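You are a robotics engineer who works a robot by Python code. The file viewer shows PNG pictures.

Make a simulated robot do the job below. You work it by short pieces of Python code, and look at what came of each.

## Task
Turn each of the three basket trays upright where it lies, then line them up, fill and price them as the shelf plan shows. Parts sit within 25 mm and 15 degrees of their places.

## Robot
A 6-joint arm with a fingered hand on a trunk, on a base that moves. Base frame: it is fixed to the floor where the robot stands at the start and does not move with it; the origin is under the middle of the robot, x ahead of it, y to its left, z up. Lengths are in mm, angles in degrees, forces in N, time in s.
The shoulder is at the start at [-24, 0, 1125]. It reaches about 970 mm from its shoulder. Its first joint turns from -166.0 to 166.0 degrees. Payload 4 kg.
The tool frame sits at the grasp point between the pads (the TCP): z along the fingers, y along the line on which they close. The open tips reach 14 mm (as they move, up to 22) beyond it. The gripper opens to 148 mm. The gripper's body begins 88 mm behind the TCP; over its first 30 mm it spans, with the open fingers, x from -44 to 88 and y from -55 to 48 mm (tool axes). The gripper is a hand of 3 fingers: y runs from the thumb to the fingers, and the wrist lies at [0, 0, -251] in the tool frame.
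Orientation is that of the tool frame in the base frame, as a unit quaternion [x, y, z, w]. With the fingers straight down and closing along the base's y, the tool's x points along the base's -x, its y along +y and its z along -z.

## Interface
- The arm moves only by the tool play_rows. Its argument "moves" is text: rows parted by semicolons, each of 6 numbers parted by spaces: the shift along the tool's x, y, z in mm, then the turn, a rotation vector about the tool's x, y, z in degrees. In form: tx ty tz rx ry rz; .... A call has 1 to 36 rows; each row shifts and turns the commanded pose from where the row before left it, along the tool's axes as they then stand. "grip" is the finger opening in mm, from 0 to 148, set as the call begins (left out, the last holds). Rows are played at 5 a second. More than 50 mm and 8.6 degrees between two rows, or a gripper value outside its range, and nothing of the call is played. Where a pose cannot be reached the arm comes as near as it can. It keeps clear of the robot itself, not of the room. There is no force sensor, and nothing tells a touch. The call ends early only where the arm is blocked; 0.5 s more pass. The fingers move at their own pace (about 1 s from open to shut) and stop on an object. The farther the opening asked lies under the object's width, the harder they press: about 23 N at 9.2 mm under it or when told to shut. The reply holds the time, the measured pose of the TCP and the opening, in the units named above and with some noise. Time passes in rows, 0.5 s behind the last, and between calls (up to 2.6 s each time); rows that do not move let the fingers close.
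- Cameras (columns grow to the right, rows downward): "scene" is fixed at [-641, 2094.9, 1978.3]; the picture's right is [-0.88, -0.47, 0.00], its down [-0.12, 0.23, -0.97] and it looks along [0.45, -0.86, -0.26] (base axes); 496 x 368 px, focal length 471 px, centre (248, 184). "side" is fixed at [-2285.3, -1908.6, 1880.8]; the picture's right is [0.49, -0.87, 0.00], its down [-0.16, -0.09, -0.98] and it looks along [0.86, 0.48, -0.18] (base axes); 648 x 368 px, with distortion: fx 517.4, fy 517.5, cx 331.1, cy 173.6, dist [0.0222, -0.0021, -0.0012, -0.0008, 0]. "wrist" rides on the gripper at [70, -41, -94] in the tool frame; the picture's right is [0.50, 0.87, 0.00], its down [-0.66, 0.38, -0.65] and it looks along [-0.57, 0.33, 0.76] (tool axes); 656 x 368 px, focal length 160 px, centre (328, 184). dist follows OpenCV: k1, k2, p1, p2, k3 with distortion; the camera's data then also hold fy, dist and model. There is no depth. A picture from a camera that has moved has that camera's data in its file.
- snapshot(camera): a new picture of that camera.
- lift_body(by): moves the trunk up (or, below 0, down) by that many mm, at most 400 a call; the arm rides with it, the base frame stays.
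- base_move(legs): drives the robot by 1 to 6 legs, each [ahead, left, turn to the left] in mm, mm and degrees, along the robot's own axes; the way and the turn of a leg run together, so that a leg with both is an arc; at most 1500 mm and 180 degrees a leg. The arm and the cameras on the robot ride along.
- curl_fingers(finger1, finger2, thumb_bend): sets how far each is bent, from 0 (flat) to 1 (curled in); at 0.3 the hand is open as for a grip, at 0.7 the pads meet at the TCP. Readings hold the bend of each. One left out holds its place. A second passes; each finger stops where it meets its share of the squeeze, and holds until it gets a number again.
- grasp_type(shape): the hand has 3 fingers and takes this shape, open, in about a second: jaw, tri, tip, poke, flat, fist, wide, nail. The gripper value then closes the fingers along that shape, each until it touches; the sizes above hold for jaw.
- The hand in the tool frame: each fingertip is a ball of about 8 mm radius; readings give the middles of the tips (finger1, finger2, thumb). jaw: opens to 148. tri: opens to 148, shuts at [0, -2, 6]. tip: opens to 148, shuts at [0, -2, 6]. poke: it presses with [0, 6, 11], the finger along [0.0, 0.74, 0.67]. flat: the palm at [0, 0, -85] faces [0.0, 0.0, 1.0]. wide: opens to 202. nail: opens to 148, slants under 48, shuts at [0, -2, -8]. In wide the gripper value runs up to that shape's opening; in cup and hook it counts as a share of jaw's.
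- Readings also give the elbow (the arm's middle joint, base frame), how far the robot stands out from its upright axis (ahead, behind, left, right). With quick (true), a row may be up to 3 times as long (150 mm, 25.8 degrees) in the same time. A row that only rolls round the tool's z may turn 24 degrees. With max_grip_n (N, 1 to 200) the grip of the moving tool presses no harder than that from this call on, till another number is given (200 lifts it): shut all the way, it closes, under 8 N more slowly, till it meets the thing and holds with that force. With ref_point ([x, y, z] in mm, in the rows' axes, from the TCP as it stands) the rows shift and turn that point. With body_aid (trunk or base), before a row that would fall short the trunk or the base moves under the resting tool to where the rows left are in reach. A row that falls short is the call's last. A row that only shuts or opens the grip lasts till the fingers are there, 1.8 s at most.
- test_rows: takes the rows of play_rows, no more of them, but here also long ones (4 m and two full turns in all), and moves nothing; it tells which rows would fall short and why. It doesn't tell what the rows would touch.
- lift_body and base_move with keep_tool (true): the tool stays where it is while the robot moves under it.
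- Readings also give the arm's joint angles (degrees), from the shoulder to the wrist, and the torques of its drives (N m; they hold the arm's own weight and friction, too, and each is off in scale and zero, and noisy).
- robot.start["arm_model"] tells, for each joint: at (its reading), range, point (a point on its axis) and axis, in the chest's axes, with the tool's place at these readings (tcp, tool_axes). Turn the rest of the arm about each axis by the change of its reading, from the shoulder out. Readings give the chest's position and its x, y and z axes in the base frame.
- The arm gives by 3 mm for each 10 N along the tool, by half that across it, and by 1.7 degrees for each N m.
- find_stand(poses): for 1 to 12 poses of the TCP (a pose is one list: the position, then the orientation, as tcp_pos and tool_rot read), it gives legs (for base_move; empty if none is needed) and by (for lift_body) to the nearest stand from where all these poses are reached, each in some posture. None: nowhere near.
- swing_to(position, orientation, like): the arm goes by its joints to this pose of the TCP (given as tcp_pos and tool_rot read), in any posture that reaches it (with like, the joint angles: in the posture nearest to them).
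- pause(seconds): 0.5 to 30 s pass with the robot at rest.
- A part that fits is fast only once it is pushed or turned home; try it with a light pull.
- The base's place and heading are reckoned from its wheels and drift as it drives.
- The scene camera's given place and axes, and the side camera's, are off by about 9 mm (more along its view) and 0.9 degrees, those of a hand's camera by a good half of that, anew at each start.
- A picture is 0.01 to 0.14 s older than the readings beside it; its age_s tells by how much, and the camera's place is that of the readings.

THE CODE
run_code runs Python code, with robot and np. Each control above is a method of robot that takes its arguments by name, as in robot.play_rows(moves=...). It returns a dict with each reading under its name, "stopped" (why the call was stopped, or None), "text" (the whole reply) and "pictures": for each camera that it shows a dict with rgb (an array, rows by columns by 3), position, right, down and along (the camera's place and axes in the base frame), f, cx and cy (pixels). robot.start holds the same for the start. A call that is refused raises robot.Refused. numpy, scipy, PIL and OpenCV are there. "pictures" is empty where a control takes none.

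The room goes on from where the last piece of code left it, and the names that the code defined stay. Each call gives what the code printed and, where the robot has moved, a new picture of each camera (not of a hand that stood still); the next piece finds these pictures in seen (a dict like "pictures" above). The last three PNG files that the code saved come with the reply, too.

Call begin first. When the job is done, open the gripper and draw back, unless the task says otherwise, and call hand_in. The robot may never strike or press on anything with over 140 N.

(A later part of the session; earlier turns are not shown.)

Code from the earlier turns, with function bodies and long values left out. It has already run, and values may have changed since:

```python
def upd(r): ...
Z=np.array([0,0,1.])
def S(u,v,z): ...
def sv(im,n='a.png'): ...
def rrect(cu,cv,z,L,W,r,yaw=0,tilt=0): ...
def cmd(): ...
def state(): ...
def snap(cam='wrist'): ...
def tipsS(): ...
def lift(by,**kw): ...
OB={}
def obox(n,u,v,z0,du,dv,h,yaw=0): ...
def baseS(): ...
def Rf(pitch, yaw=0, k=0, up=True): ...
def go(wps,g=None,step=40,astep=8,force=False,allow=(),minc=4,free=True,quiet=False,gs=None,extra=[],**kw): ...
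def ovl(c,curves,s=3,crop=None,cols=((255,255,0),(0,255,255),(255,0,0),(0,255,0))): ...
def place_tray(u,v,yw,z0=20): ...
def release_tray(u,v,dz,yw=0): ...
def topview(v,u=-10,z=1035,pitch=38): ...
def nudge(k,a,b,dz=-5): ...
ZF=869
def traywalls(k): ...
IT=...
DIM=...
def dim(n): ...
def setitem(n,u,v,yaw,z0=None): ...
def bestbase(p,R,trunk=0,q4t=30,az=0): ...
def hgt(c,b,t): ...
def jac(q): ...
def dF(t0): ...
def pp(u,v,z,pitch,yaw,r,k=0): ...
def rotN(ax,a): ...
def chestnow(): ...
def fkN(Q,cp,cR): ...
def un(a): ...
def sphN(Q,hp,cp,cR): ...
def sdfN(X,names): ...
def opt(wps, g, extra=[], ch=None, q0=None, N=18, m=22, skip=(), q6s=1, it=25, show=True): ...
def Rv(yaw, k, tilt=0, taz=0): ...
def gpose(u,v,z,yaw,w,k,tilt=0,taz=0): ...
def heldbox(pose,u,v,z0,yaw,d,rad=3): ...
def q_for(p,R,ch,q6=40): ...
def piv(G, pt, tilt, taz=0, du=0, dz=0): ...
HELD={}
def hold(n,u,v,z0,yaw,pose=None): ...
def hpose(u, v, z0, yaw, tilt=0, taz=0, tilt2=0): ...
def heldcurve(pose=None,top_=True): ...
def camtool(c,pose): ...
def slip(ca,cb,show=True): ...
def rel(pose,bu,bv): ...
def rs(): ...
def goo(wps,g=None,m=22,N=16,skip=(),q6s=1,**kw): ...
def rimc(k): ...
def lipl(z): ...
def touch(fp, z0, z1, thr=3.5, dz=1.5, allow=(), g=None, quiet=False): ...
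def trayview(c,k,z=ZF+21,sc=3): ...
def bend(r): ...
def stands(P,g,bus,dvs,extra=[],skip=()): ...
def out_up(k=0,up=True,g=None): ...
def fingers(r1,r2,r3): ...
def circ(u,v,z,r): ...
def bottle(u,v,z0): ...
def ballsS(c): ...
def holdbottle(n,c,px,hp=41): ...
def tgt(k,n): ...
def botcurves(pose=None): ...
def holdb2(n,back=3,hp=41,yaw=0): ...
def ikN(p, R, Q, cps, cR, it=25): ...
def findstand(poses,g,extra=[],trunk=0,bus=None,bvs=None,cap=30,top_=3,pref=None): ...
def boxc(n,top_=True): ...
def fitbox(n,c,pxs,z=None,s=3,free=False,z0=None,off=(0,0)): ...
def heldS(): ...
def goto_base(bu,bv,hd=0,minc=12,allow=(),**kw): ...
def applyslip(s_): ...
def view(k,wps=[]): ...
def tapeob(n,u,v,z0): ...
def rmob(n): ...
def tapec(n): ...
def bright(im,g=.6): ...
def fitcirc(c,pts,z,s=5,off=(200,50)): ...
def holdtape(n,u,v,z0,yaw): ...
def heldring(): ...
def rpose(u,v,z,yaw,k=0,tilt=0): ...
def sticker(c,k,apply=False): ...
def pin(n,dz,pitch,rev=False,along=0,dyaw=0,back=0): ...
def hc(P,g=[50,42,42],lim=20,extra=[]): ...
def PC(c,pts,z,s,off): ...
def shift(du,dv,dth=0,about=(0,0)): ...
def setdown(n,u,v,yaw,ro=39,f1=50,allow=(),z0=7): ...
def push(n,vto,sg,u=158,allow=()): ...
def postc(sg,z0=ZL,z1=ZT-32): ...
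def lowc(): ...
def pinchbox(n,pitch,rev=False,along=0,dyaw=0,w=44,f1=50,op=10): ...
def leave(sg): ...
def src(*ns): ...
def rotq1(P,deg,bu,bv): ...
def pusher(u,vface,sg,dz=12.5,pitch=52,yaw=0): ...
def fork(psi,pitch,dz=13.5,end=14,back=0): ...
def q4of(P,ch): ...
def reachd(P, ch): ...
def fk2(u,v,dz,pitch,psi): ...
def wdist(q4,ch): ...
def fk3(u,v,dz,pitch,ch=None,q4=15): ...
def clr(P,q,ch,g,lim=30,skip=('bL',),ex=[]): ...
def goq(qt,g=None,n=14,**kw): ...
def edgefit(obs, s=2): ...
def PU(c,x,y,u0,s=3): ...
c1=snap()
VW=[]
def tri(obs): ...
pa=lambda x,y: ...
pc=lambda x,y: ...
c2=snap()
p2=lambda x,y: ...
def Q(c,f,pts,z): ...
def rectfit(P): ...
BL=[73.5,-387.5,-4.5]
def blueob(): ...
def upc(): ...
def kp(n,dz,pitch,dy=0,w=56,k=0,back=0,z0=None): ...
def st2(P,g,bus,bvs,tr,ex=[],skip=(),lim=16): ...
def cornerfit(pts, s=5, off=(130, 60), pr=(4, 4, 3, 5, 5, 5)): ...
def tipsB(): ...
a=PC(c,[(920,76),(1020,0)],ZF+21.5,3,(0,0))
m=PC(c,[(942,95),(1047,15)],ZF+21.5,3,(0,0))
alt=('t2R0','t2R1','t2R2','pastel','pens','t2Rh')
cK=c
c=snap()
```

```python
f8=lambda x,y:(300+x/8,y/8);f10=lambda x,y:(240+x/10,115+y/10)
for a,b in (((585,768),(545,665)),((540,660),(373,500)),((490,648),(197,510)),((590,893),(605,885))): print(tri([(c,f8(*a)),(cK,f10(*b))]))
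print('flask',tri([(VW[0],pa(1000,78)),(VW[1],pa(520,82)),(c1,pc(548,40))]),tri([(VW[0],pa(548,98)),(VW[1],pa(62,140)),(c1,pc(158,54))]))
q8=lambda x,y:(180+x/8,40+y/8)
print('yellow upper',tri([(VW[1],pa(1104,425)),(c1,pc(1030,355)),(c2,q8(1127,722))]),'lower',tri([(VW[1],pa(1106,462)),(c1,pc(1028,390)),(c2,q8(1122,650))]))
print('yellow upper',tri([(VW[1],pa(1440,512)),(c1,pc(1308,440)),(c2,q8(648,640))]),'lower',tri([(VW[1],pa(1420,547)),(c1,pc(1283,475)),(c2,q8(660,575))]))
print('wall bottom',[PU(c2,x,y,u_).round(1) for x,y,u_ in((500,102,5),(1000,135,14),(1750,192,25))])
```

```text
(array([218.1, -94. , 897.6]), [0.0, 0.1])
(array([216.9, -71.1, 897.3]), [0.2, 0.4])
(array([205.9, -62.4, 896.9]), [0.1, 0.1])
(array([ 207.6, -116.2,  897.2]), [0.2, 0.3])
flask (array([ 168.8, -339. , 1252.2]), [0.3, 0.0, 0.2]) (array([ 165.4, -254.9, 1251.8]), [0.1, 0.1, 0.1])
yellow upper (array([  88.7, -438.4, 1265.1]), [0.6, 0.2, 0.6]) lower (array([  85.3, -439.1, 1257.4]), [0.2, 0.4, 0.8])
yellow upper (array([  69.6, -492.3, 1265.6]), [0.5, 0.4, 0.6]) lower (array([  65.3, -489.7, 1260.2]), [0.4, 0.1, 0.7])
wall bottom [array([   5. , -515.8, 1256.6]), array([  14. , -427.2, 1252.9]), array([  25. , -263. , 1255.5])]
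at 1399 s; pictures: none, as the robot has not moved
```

```python
DIM['k']=(40,55,27);DIM['t']=(38,56,12);ZB=1255.6;ZU2=1252
OB['bU']=(np.array([190,0,1232.75]),np.array([190,1750,19.25]),0)
def blueob():
    u,v,y=BL;a=np.radians(y);L=lambda du,dv:(u+du*np.cos(a)-dv*np.sin(a),v+du*np.sin(a)+dv*np.cos(a))
    obox('blF',*L(-57,0),ZU2,5,287,16,y);obox('blB',*L(57,0),ZU2,5,287,16,y);obox('blL',*L(0,141),ZU2,119,5,16,y);obox('blR',*L(0,-141),ZU2,119,5,16,y);obox('bl0',u,v,ZU2,119,287,3.6,y)
blueob()
for n in ('kM','kF','tY','tR','tG'): setitem(n,*IT[n],ZB)
setitem('kL',226.7,-88.7,1.8,ZF+1.5)
def upc(): return [lipl(ZU2),rrect(BL[0],BL[1],1268,287,119,10,BL[2])]+[boxc(n) for n in('kL','kM','kF','tY','tR','tG') if n in OB and OB[n][0][2]>1200]
for pitch in (54,60):
    print(pitch)
    st2(kp('kF',22,pitch,-90,40),[25,35,35],[-540,-500],[-330,-400],317,lim=22)
    st2(pp(80,-306,ZB+19,pitch,79,30),[25,35,35],[-540,-500],[-400],317,skip=('kF',),lim=22)
    st2(pp(155,-88,ZF+1.5+19,pitch,-90,30),[25,35,35],[-480],[0,60],0)
```

```text
54
-540 -330 e0 [ 13.  32.  49.  38.  93. -30.] {'bU': (16, 'tip3'), 'postR': (22, 'j6'), 'blF': (0, 'tip3'), 'bl0': (12, 'tip3'), 'kM': (3, 'f2.1'), 'kF': (2, 'tip3')}
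-540 -400 e0 [  6.  29.  54.  37.  88. -25.] {'bU': (16, 'tip3'), 'postR': (22, 'j6'), 'blF': (0, 'tip3'), 'bl0': (12, 'tip3'), 'kM': (3, 'f2.1'), 'kF': (2, 'tip3')}
-500 -330 e0 [ 14.  23.  64.  38.  89. -34.] {'bU': (16, 'tip3'), 'blF': (0, 'tip3'), 'bl0': (12, 'tip3'), 'kM': (3, 'f2.1'), 'kF': (2, 'tip3')}
-500 -400 e0 [  6.  21.  67.  37.  84. -29.] {'bU': (16, 'tip3'), 'postR': (22, 'j6'), 'blF': (0, 'tip3'), 'bl0': (12, 'tip3'), 'kM': (3, 'f2.1'), 'kF': (2, 'tip3')}
-540 -400 e0 [  4.  36.  42.  36.  91. -21.] {'bU': (13, 'tip3'), 'blF': (6, 'f3.2'), 'blB': (8, 'f2.2'), 'bl0': (10, 'tip3'), 'kM': (12, 'f2.1')}
-500 -400 e0 [  4.  26.  59.  36.  85. -26.] {'bU': (13, 'tip3'), 'blF': (6, 'f3.2'), 'blB': (8, 'f2.2'), 'bl0': (10, 'tip3'), 'kM': (12, 'f2.1')}
-480 0 e0 [ -5.  34.  43. -37.  92. 155.] {'bT': (15, 'tip3'), 'kL': (-3, 'f3.1')}
-480 60 e0 [  1.  33.  44. -36.  88. 150.] {'bT': (15, 'tip3'), 'kL': (-3, 'f3.1')}
60
-540 -330 e0 [ 11.  32.  46.  31.  94. -27.] {'bU': (16, 'tip3'), 'blF': (0, 'tip3'), 'bl0': (13, 'tip3'), 'kM': (5, 'f2.1'), 'kF': (2, 'tip3')}
-540 -400 e0 [  3.  30.  50.  30.  89. -21.] {'bU': (16, 'tip3'), 'blF': (0, 'tip3'), 'bl0': (13, 'tip3'), 'kM': (5, 'f2.1'), 'kF': (2, 'tip3')}
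-500 -330 e0 [ 11.  23.  61.  31.  89. -31.] {'bU': (16, 'tip3'), 'blF': (0, 'tip3'), 'bl0': (13, 'tip3'), 'kM': (5, 'f2.1'), 'kF': (2, 'tip3')}
-500 -400 e0 [  4.  21.  64.  30.  85. -24.] {'bU': (16, 'tip3'), 'blF': (0, 'tip3'), 'bl0': (13, 'tip3'), 'kM': (5, 'f2.1'), 'kF': (2, 'tip3')}
-540 -400 e0 [  2.  38.  36.  30.  94. -17.] {'bU': (13, 'tip3'), 'blF': (7, 'f3.2'), 'blB': (9, 'f2.2'), 'bl0': (10, 'tip3'), 'kM': (16, 'f2.1')}
-500 -400 e0 [  2.  27.  55.  30.  87. -22.] {'bU': (13, 'tip3'), 'blF': (7, 'f3.2'), 'blB': (9, 'f2.2'), 'bl0': (10, 'tip3'), 'kM': (16, 'f2.1')}
-480 0 e0 [ -3.  34.  41. -31.  93. 152.] {'bT': (15, 'tip3'), 'kL': (-1, 'f3.1')}
-480 60 e0 [  3.  34.  41. -29.  90. 147.] {'bT': (15, 'tip3'), 'kL': (-1, 'f3.1')}
at 1399 s; pictures: none, as the robot has not moved
```

```python
def go_up(bu,bv,tr=310):
    b=baseS();goto_base(-600,b[1]) if b[1]>-230 else goto_base(-585,b[1])
    b=baseS();goo([(S(-95,b[1],1035),Rf(50,0,0,True))],N=6)
    r=lift(tr);print(r['stopped'])
    goto_base(-585,bv);
go_up(-585,-365)
goo([(S(0,-365,1345),Rf(52,10,0,True))],N=6,m=20)
upd(robot.pause(seconds=.5));c=snap();state();sv(ovl(c,upc()+[postc(-1,ZU2,1590)],4,(170,0,656,270)))
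```

```text
base [-598.93  -81.42   -0.78]
opt {} q [ -5. -19. 101.  -7.  35.  61.] [ -1. -15. 104.  -1.  44.  68.]
None
base [-586.94 -368.2    -0.88]
opt {} q [-1. -9. 84. -0. 44. 43.] [  2.   5. 101.  11.  50.  60.]
t 1412.6 tcpS [   1.44 -366.   1344.3 ] z [0.61, 0.1, -0.79] y [0.54, -0.78, 0.31] gap 39.0 q [ 1.9  5.  84.  10.3 49.3 43. ] trunk -310.0
at 1413 s; pictures: scene, wrist, side, a.png
```

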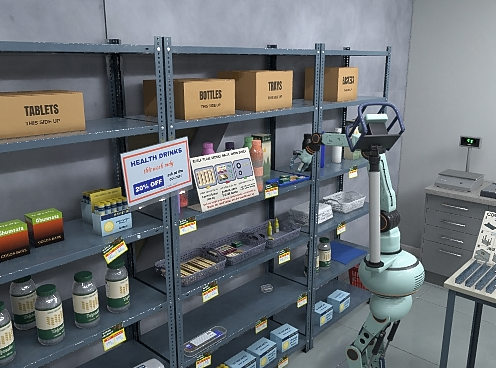

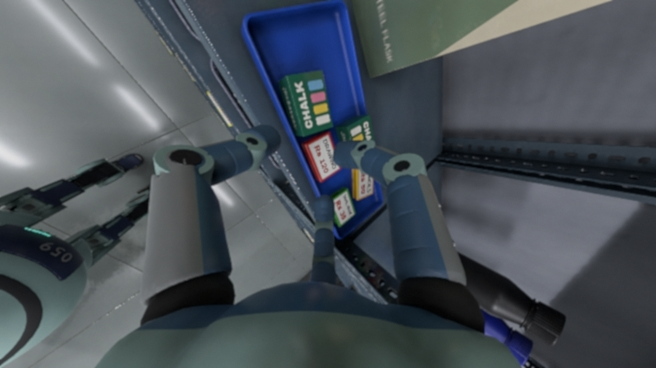

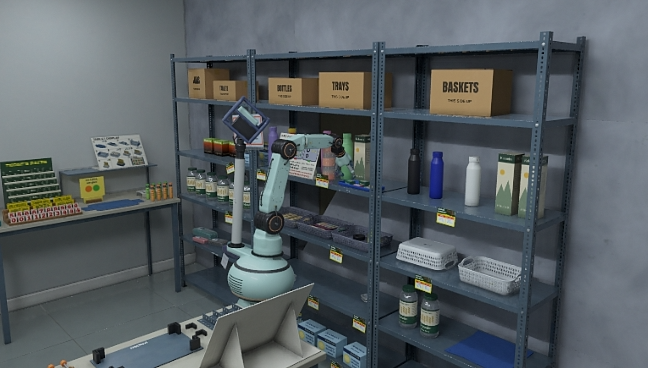

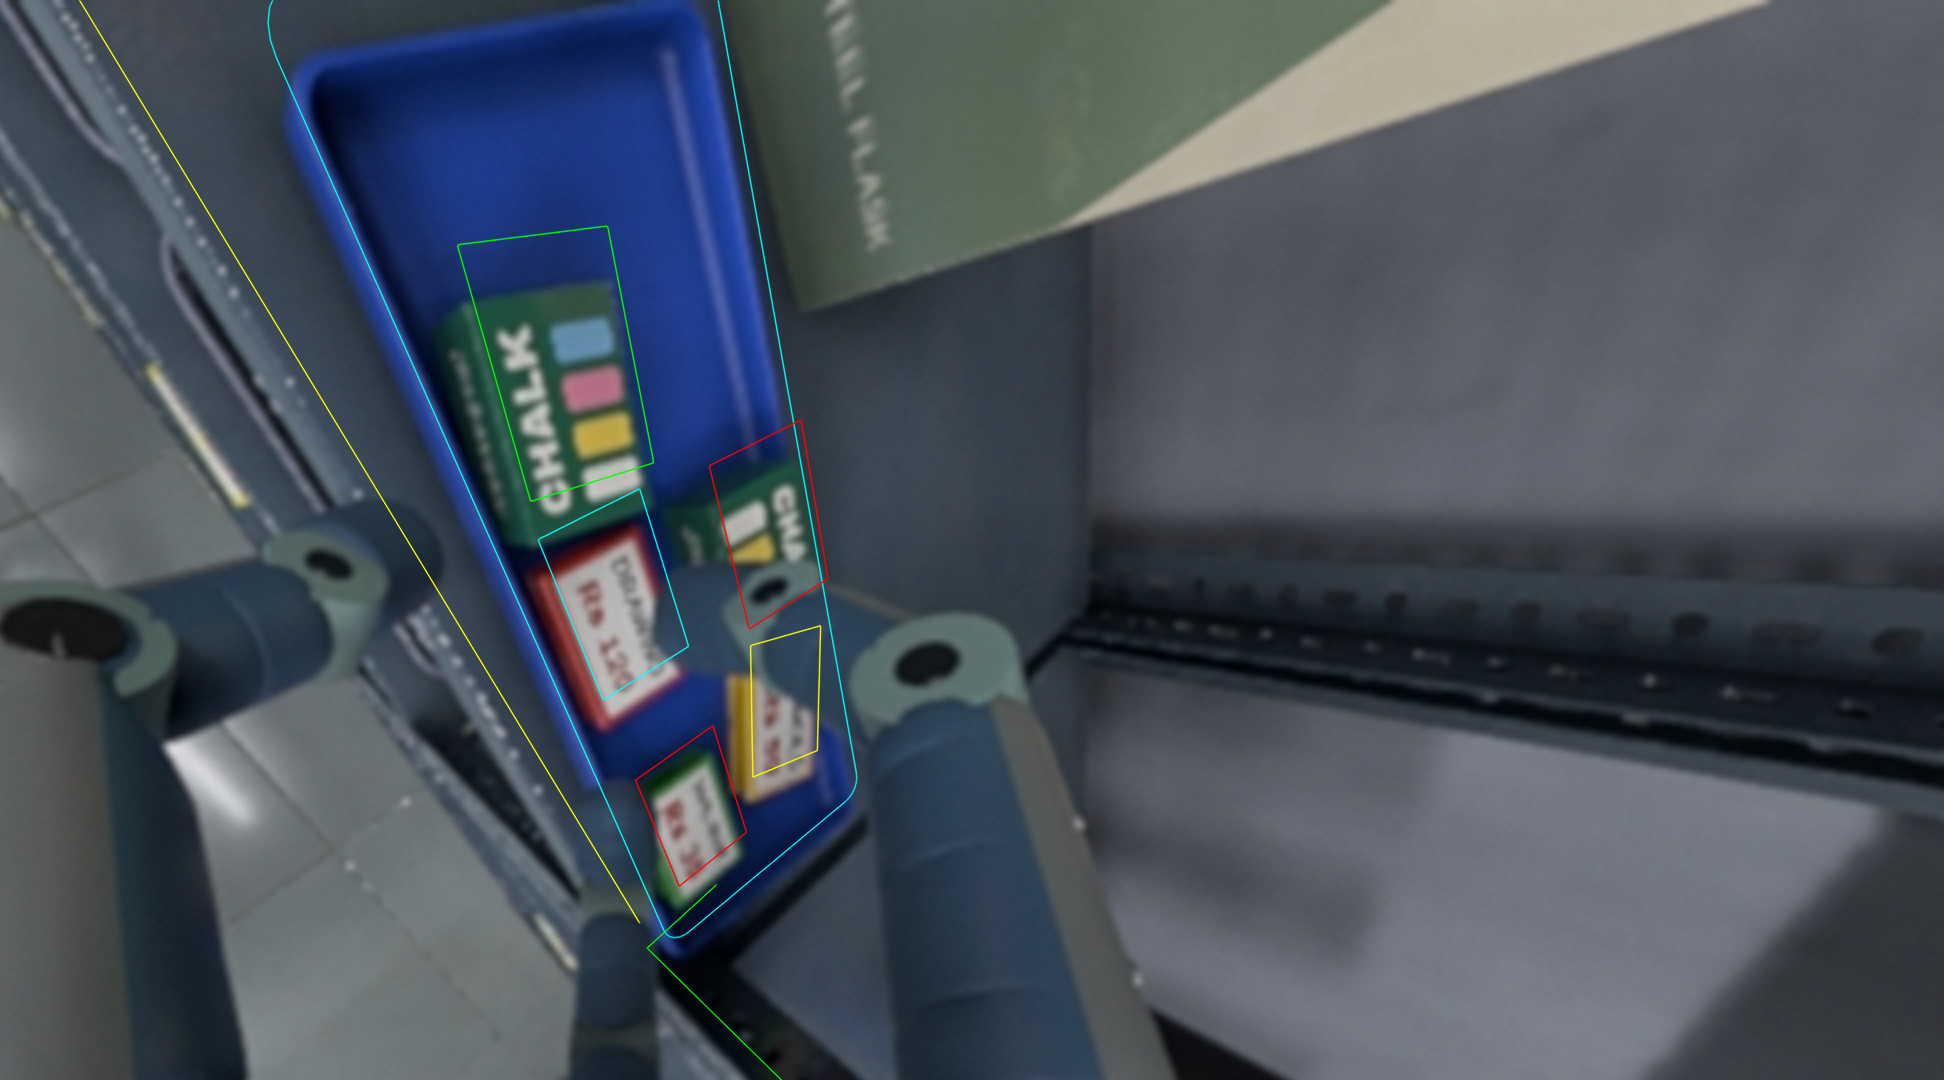

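```python
def refit(c,n,pxs,s,off,z0,rot=0):
    old=list(IT[n]);x=fitbox(n,c,pxs,s=s,off=off,z0=z0);shift(x[0]-old[0],x[1]-old[1],(x[2]-old[2])*rot,old[:2]);setitem(n,*old,z0);print('shift',(x[:3]-old).round(1))
refit(c,'kF',[(470,305),(608,284),(648,512),(533,540)],4,(170,0),ZB)
P=cmd();goo([(S(-40,-350,1345),Rf(52,10,0,True))],N=4)
goto_base(-525,-365)
fingers(22,35,35)
goo([pp(30,-335,1325,56,45,30),kp('kF',45,60,-90,40)],N=12,m=14,step=20)
upd(robot.pause(seconds=.5));c=snap();state();sv(ovl(c,upc()+[postc(-1,ZU2,1590)],5,(130,60,520,290)))
```

```text
kF [  46.7 -330.9  166.7   40.    55. ] res 1.7
shift [ -5.  -10.5  -2.1]
opt {} q [ 2. -2. 84. 11. 48. 43.] [ 2.  5. 92. 11. 50. 43.]
base [-526.38 -366.29   -1.28]
opt {'b4': '13 j6@10.5', 'kF': '12 tip3@11.0'} q [  1.  -3.  54.  10.  48. -24.] [ 6. 27. 93. 31. 92. 44.]
t 1420.0 tcpS [  54.42 -312.42 1312.3 ] z [0.1, 0.49, -0.87] y [0.93, 0.26, 0.25] gap 36.5 q [  6.3  27.   53.2  30.5  92.7 -24.2] trunk -310.0
at 1420 s; pictures: scene, wrist, side, a.png
```

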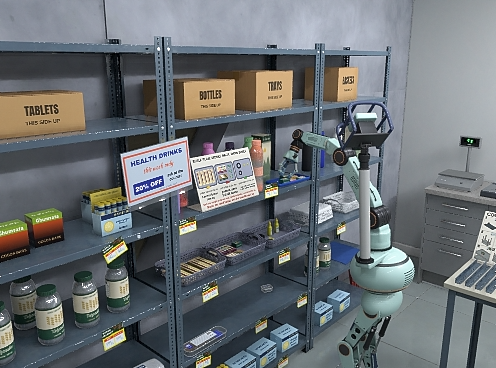

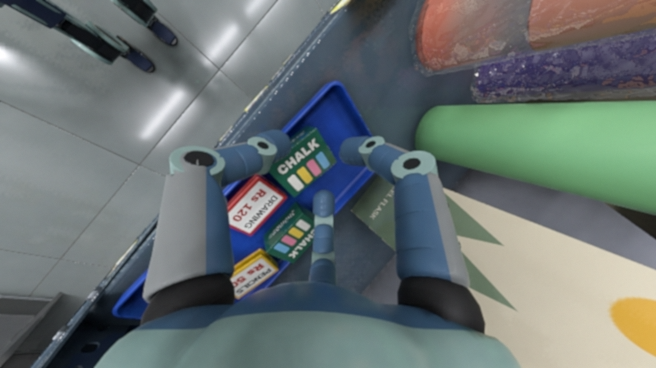

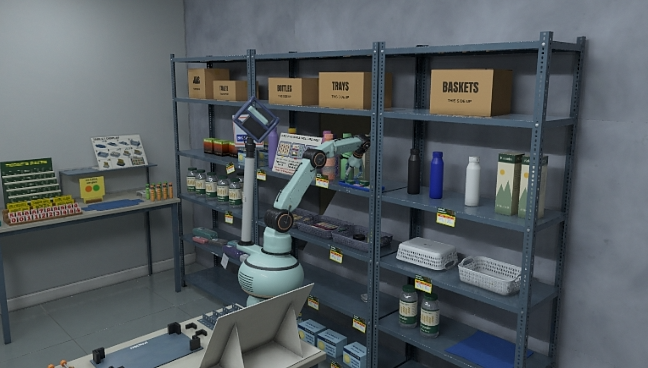

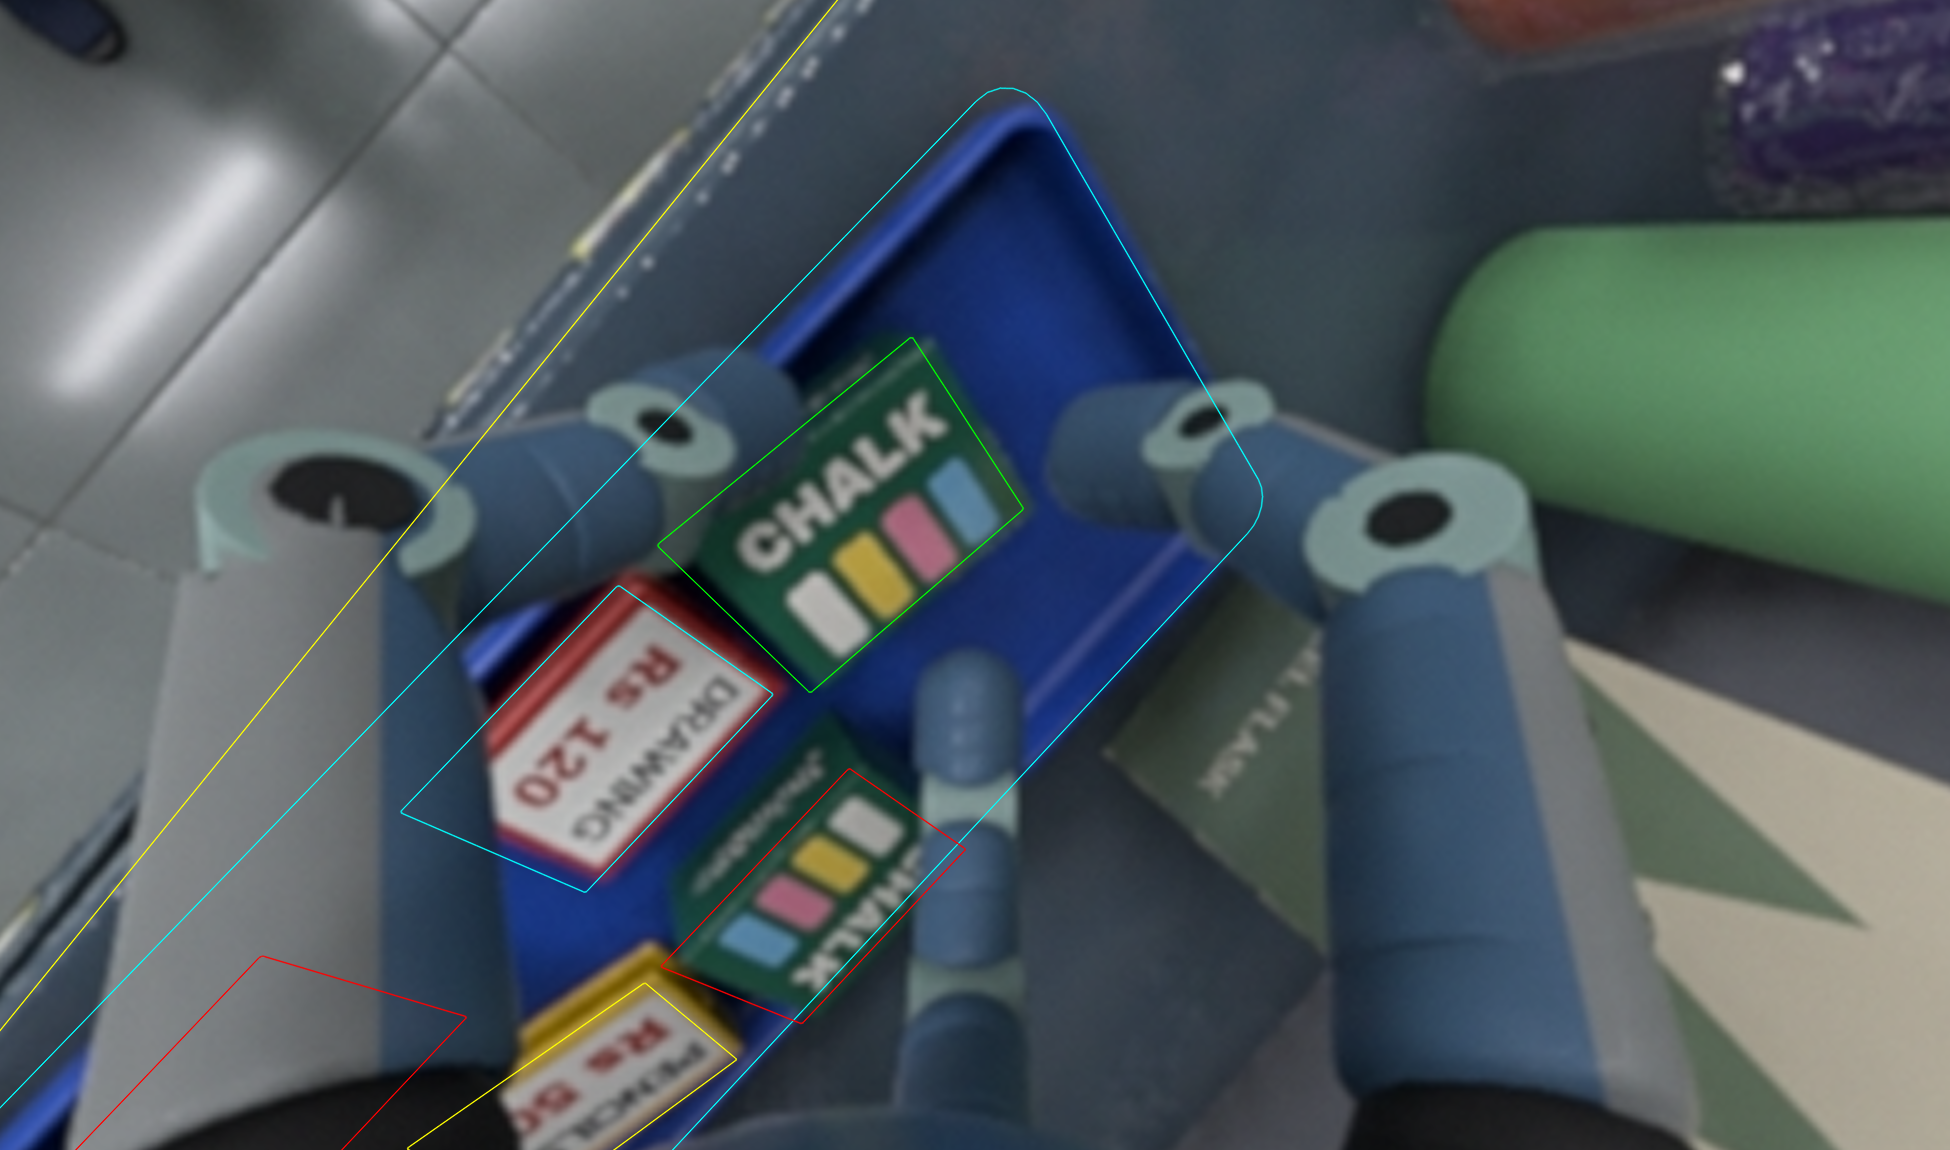

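```python
refit(c,'kF',[(933,342),(1027,508),(812,690),(692,548)],5,(130,60),ZB)
al=('kF','blF','kM','tR','bl0','bU','blB')
go([kp('kF',34,60,-90,40)],step=7,allow=al,quiet=True)
z=touch(lambda z:kp('kF',z,60,-90,40),27.5,21.4,thr=2,allow=al)
upd(robot.pause(seconds=.5));c0=snap();print(tipsS())
hold('kF',*IT['kF'][:2],ZB,IT['kF'][2])
fingers(22,23.5,30);print(tipsS(),np.round(rs(),1));ca=snap()
u,v,y=IT['kF']
go([hpose(u+1,v,ZB+3,y),hpose(80,-306,ZB+3,y+4)],step=6,extra=HELD['ex'],allow=al,free=False)
upd(robot.pause(seconds=.5));cb=snap();print(np.round(rs(),1));sv(ovl(cb,[heldcurve()]+upc(),5,(130,60,520,290)))
```

```text
kF [  53.9 -318.9  167.7   40.    55. ] res 3.0
shift [ 2.2  1.5 -1.1]
touch [(26.0, 0.0), (24.5, 0.2), (23.0, 0.2), (21.5, 0.7)]
[[  57.88 -287.58 1294.36]
 [  81.66 -328.68 1274.38]
 [  19.84 -316.19 1274.43]]
[[  58.32 -287.46 1294.05]
 [  76.87 -322.59 1276.18]
 [  24.2  -315.69 1276.53]] [23.1 28.2 31.7]
chk n=7 err 0.0 dq 3 q4 44..58 q5 30..30 q6 89..95 q7 -26..-25 {'bU': '7 held@0', 'blF': '3 tip3@0', 'blB': '16 f2.2@6', 'bl0': '3 held@0', 'kM': '9 f2.1@0', 'tR': '8 held@0'}
[23.1 28.  33.6]
at 1428 s; pictures: scene, wrist, side, a.png
```

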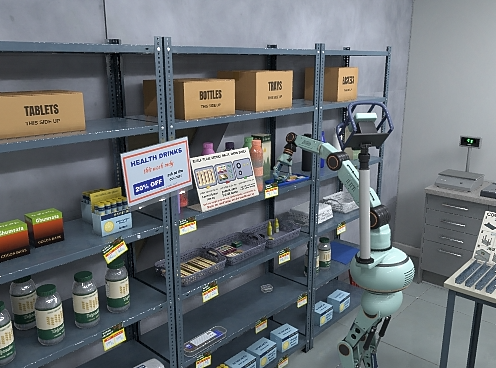

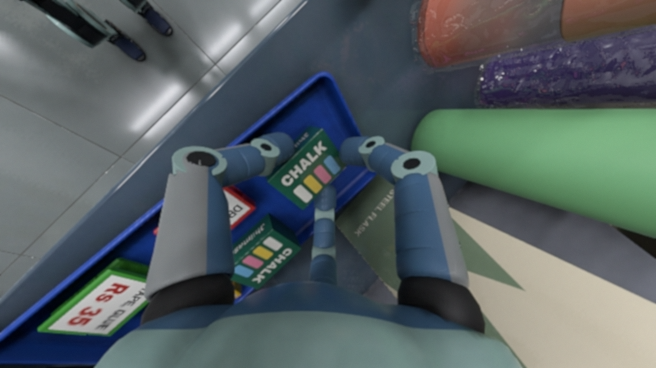

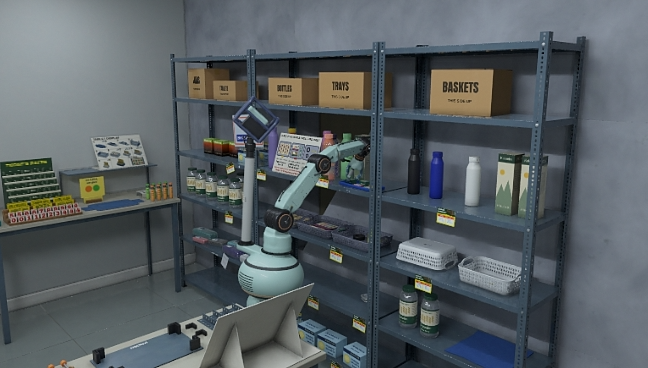

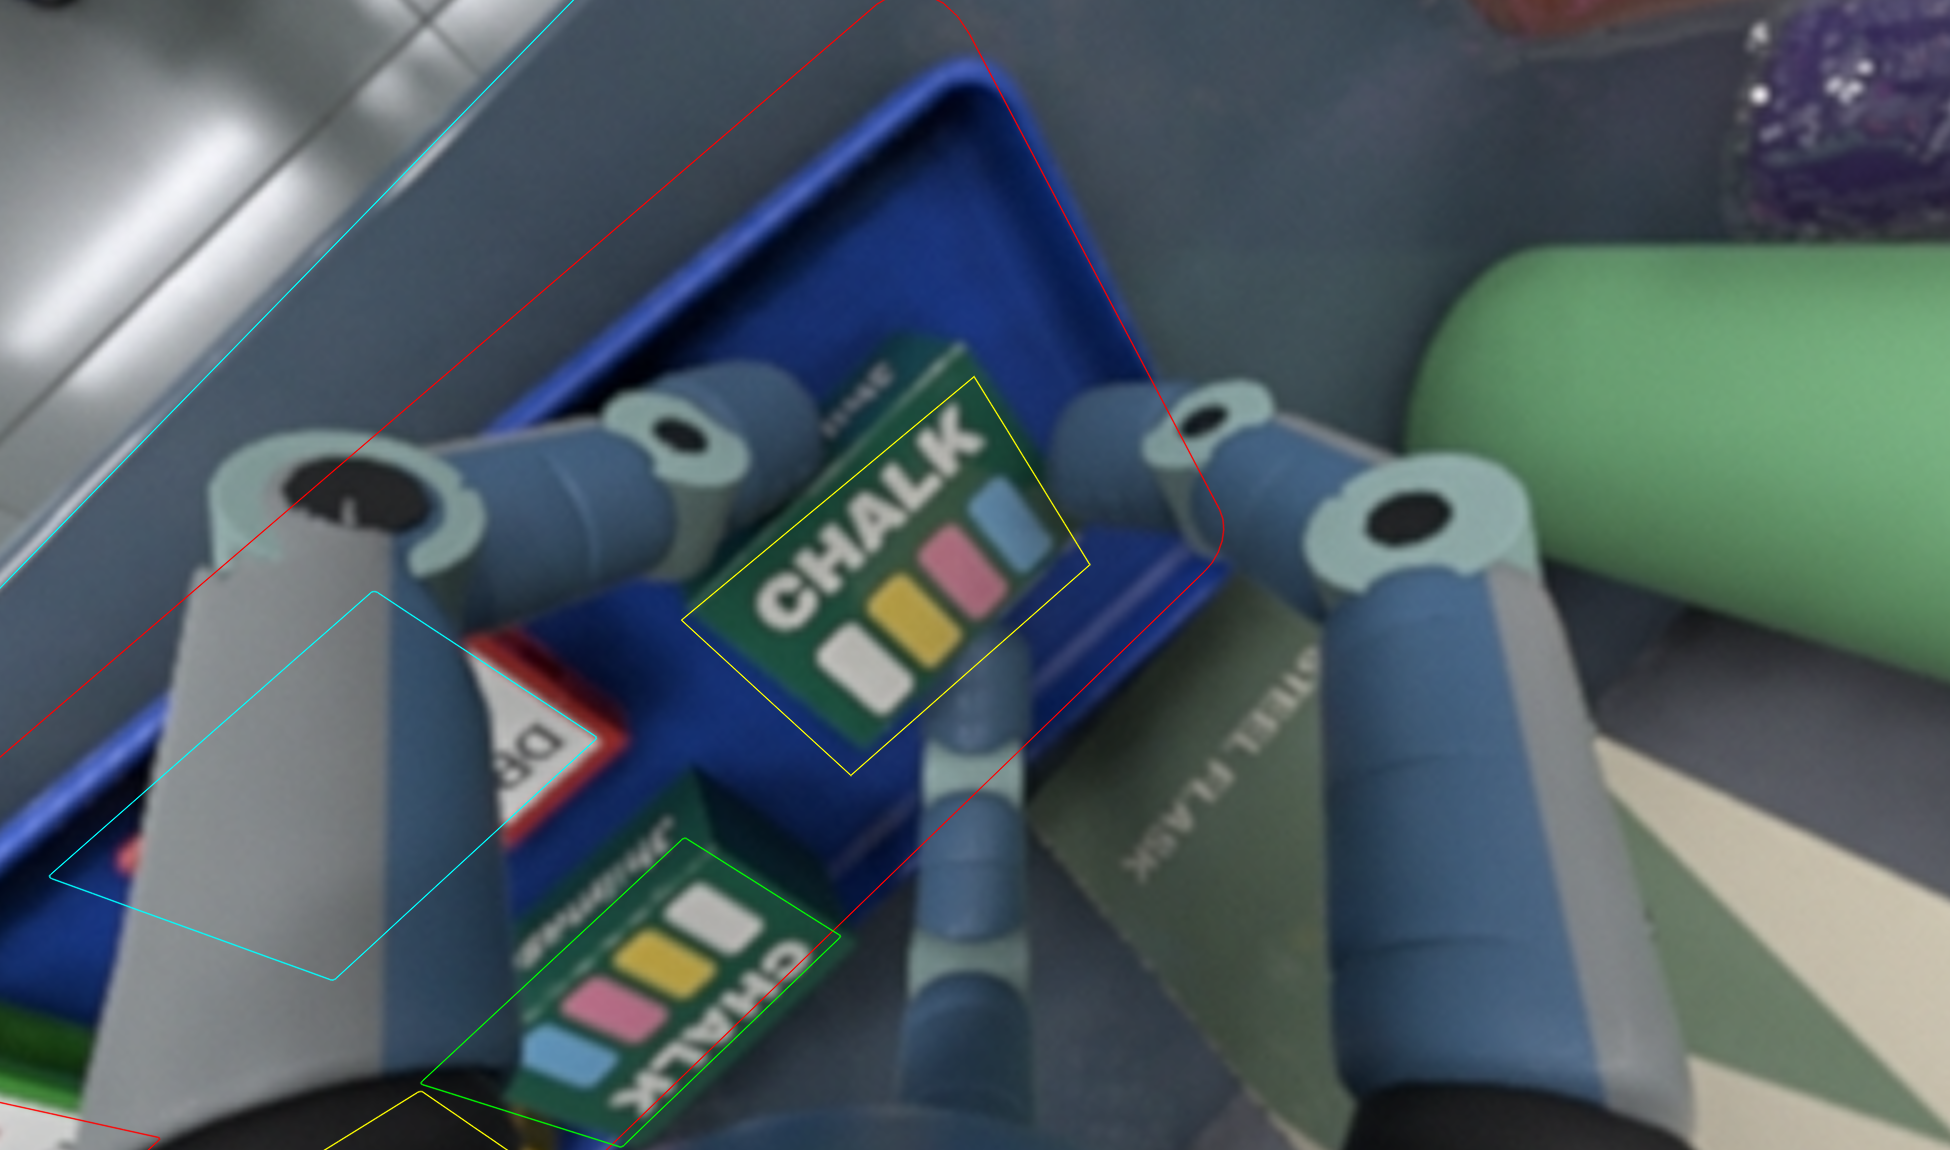

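```python
z=touch(lambda z:hpose(80,-306,z,y+4),ZB+2,ZB-7,thr=2.2,allow=al)
fingers(22,37,37);HELD.clear();setitem('kF',80,-303,y+4,ZB)
P=cmd();go([(P[0]+20*Z,P[1])],step=8,allow=al,quiet=True)
upd(robot.pause(seconds=.5));c=snap();print(tipsS(),np.round(rs(),1));sv(ovl(c,upc(),5,(130,60,520,290)))
```

```text
touch [(1256.1, 0.3), (1254.6, 0.4), (1253.1, 3.0)]
[[  82.68 -273.49 1311.52]
 [ 110.25 -313.31 1291.75]
 [  45.75 -305.91 1291.13]] [23.1 37.2 37.5]
at 1433 s; pictures: scene, wrist, side, a.png
```

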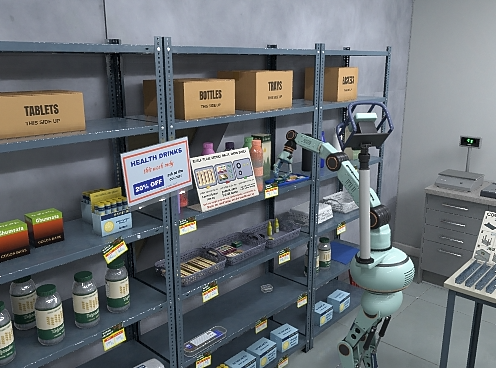

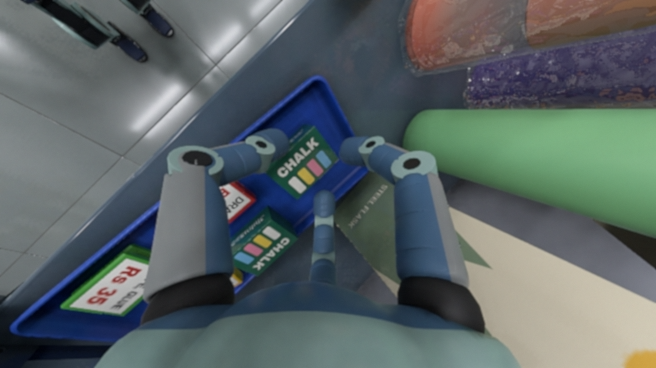

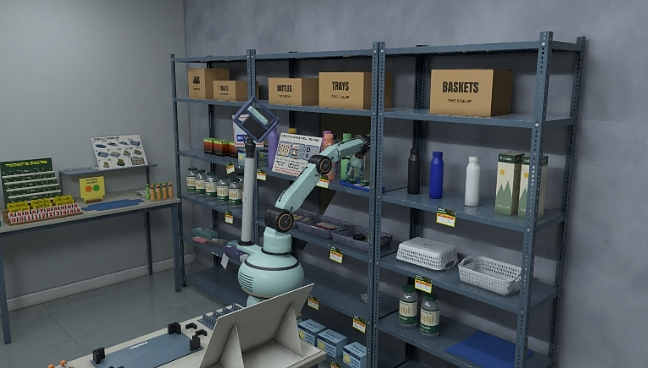

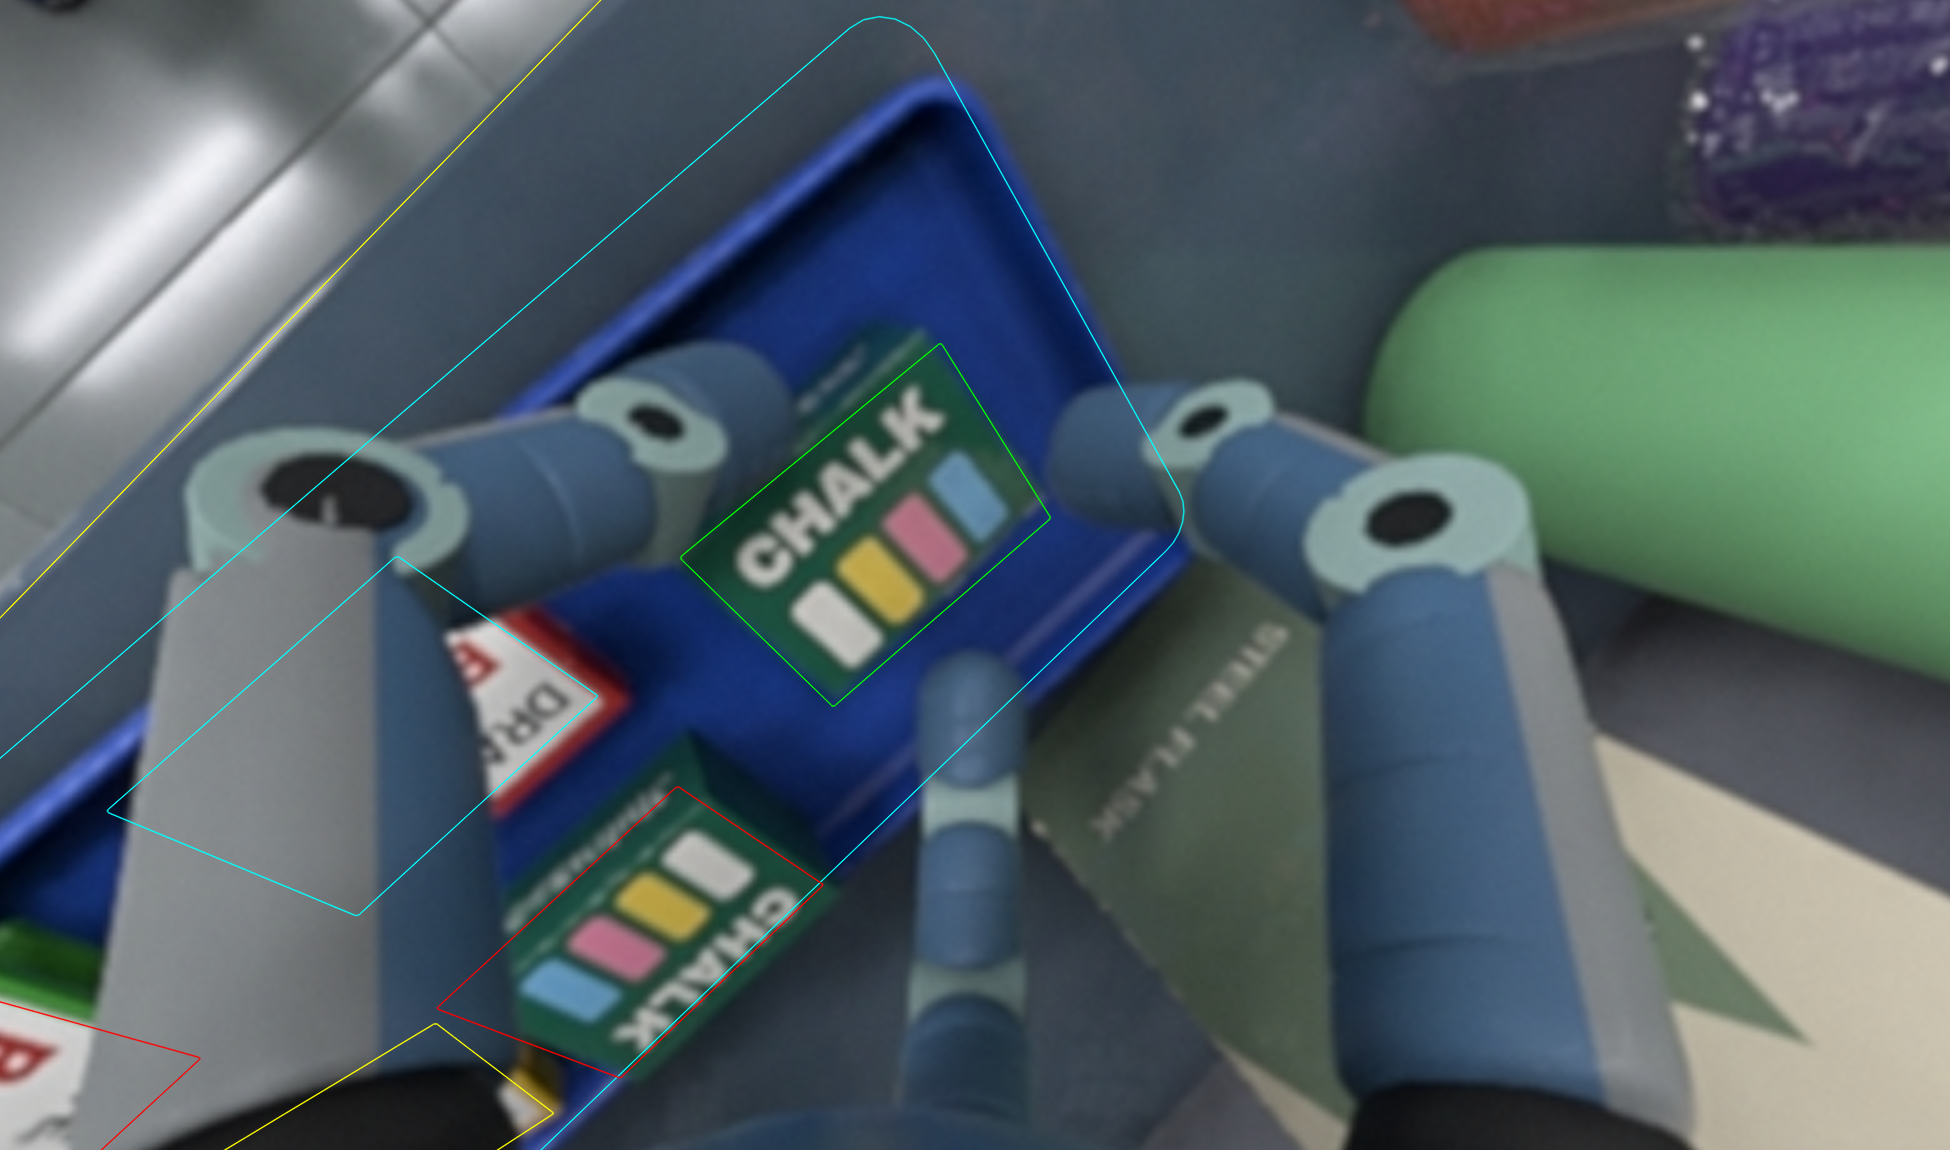

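```python
print(PC(c,[(905,90),(530,392),(130,712),(0,826)],1268,5,(130,60)).round(1),PC(c,[(1190,560),(1030,715),(840,885)],1268,5,(130,60)).round(1),PC(c,[(985,110),(1125,385)],1268,5,(130,60)).round(1))
fitbox('kF',c,[(920,328),(1043,505),(835,695),(682,560)],s=5,off=(130,60),z0=ZB)
fitbox('kM',c,[(688,790),(838,888),(632,1088)],s=5,off=(130,60),z0=ZB)
BL=[80,-387.5,-6.0];blueob()
go([kp('kF',30,60,-90,40)],step=7,allow=al,quiet=True)
z=touch(lambda z:kp('kF',z,60,-90,40),24,17.9,thr=2,allow=al)
upd(robot.pause(seconds=.5));c0=snap();print(tipsS())
hold('kF',*IT['kF'][:2],ZB,IT['kF'][2])
fingers(22,23.5,30);print(tipsS(),np.round(rs(),1));ca=snap()
P=cmd();go([(P[0]+14*Z,P[1]),(P[0]+30*Z,P[1])],step=8,extra=HELD['ex'],allow=al)
upd(robot.pause(seconds=.5));cb=snap();print(np.round(rs(),1),tipsB());sv(ovl(cb,[heldcurve()]+upc(),5,(130,60,520,290)))
```

```text
[[  36.  -248. ]
 [  27.5 -323.9]
 [  19.2 -396.2]
 [  17.5 -419.4]] [[ 151.1 -255.8]
 [ 147.1 -310. ]
 [ 139.6 -368.7]] [[  46.8 -238.5]
 [ 103.9 -244.9]]
kF [  78.  -302.7  175.9   40.    55. ] res 1.3
kM [ 105.  -389.7   -4.1   40.    55. ] res 1.5
touch [(22.5, -0.1), (21.0, -0.2), (19.5, 0.6), (18.0, 0.2)]
[[  81.   -269.93 1291.86]
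 [ 110.59 -308.27 1272.07]
 [  45.8  -304.16 1271.38]]
[[  81.   -269.93 1291.87]
 [ 103.33 -303.12 1273.51]
 [  52.02 -301.87 1273.69]] [23.1 28.2 30.5]
chk n=4 err 0.0 dq 3 q4 33..43 q5 30..31 q6 96..103 q7 -27..-23 {'bU': '11 held@0', 'b4': '10 j6@3', 'blF': '10 f3.2@0', 'bl0': '7 held@0'}
[23.1 29.5 30.1] [[ -0.6 -32.9  36.3]
 [-27.1  -2.5  17.4]
 [ 25.7   0.6  18.1]]
at 1440 s; pictures: scene, wrist, side, a.png
```

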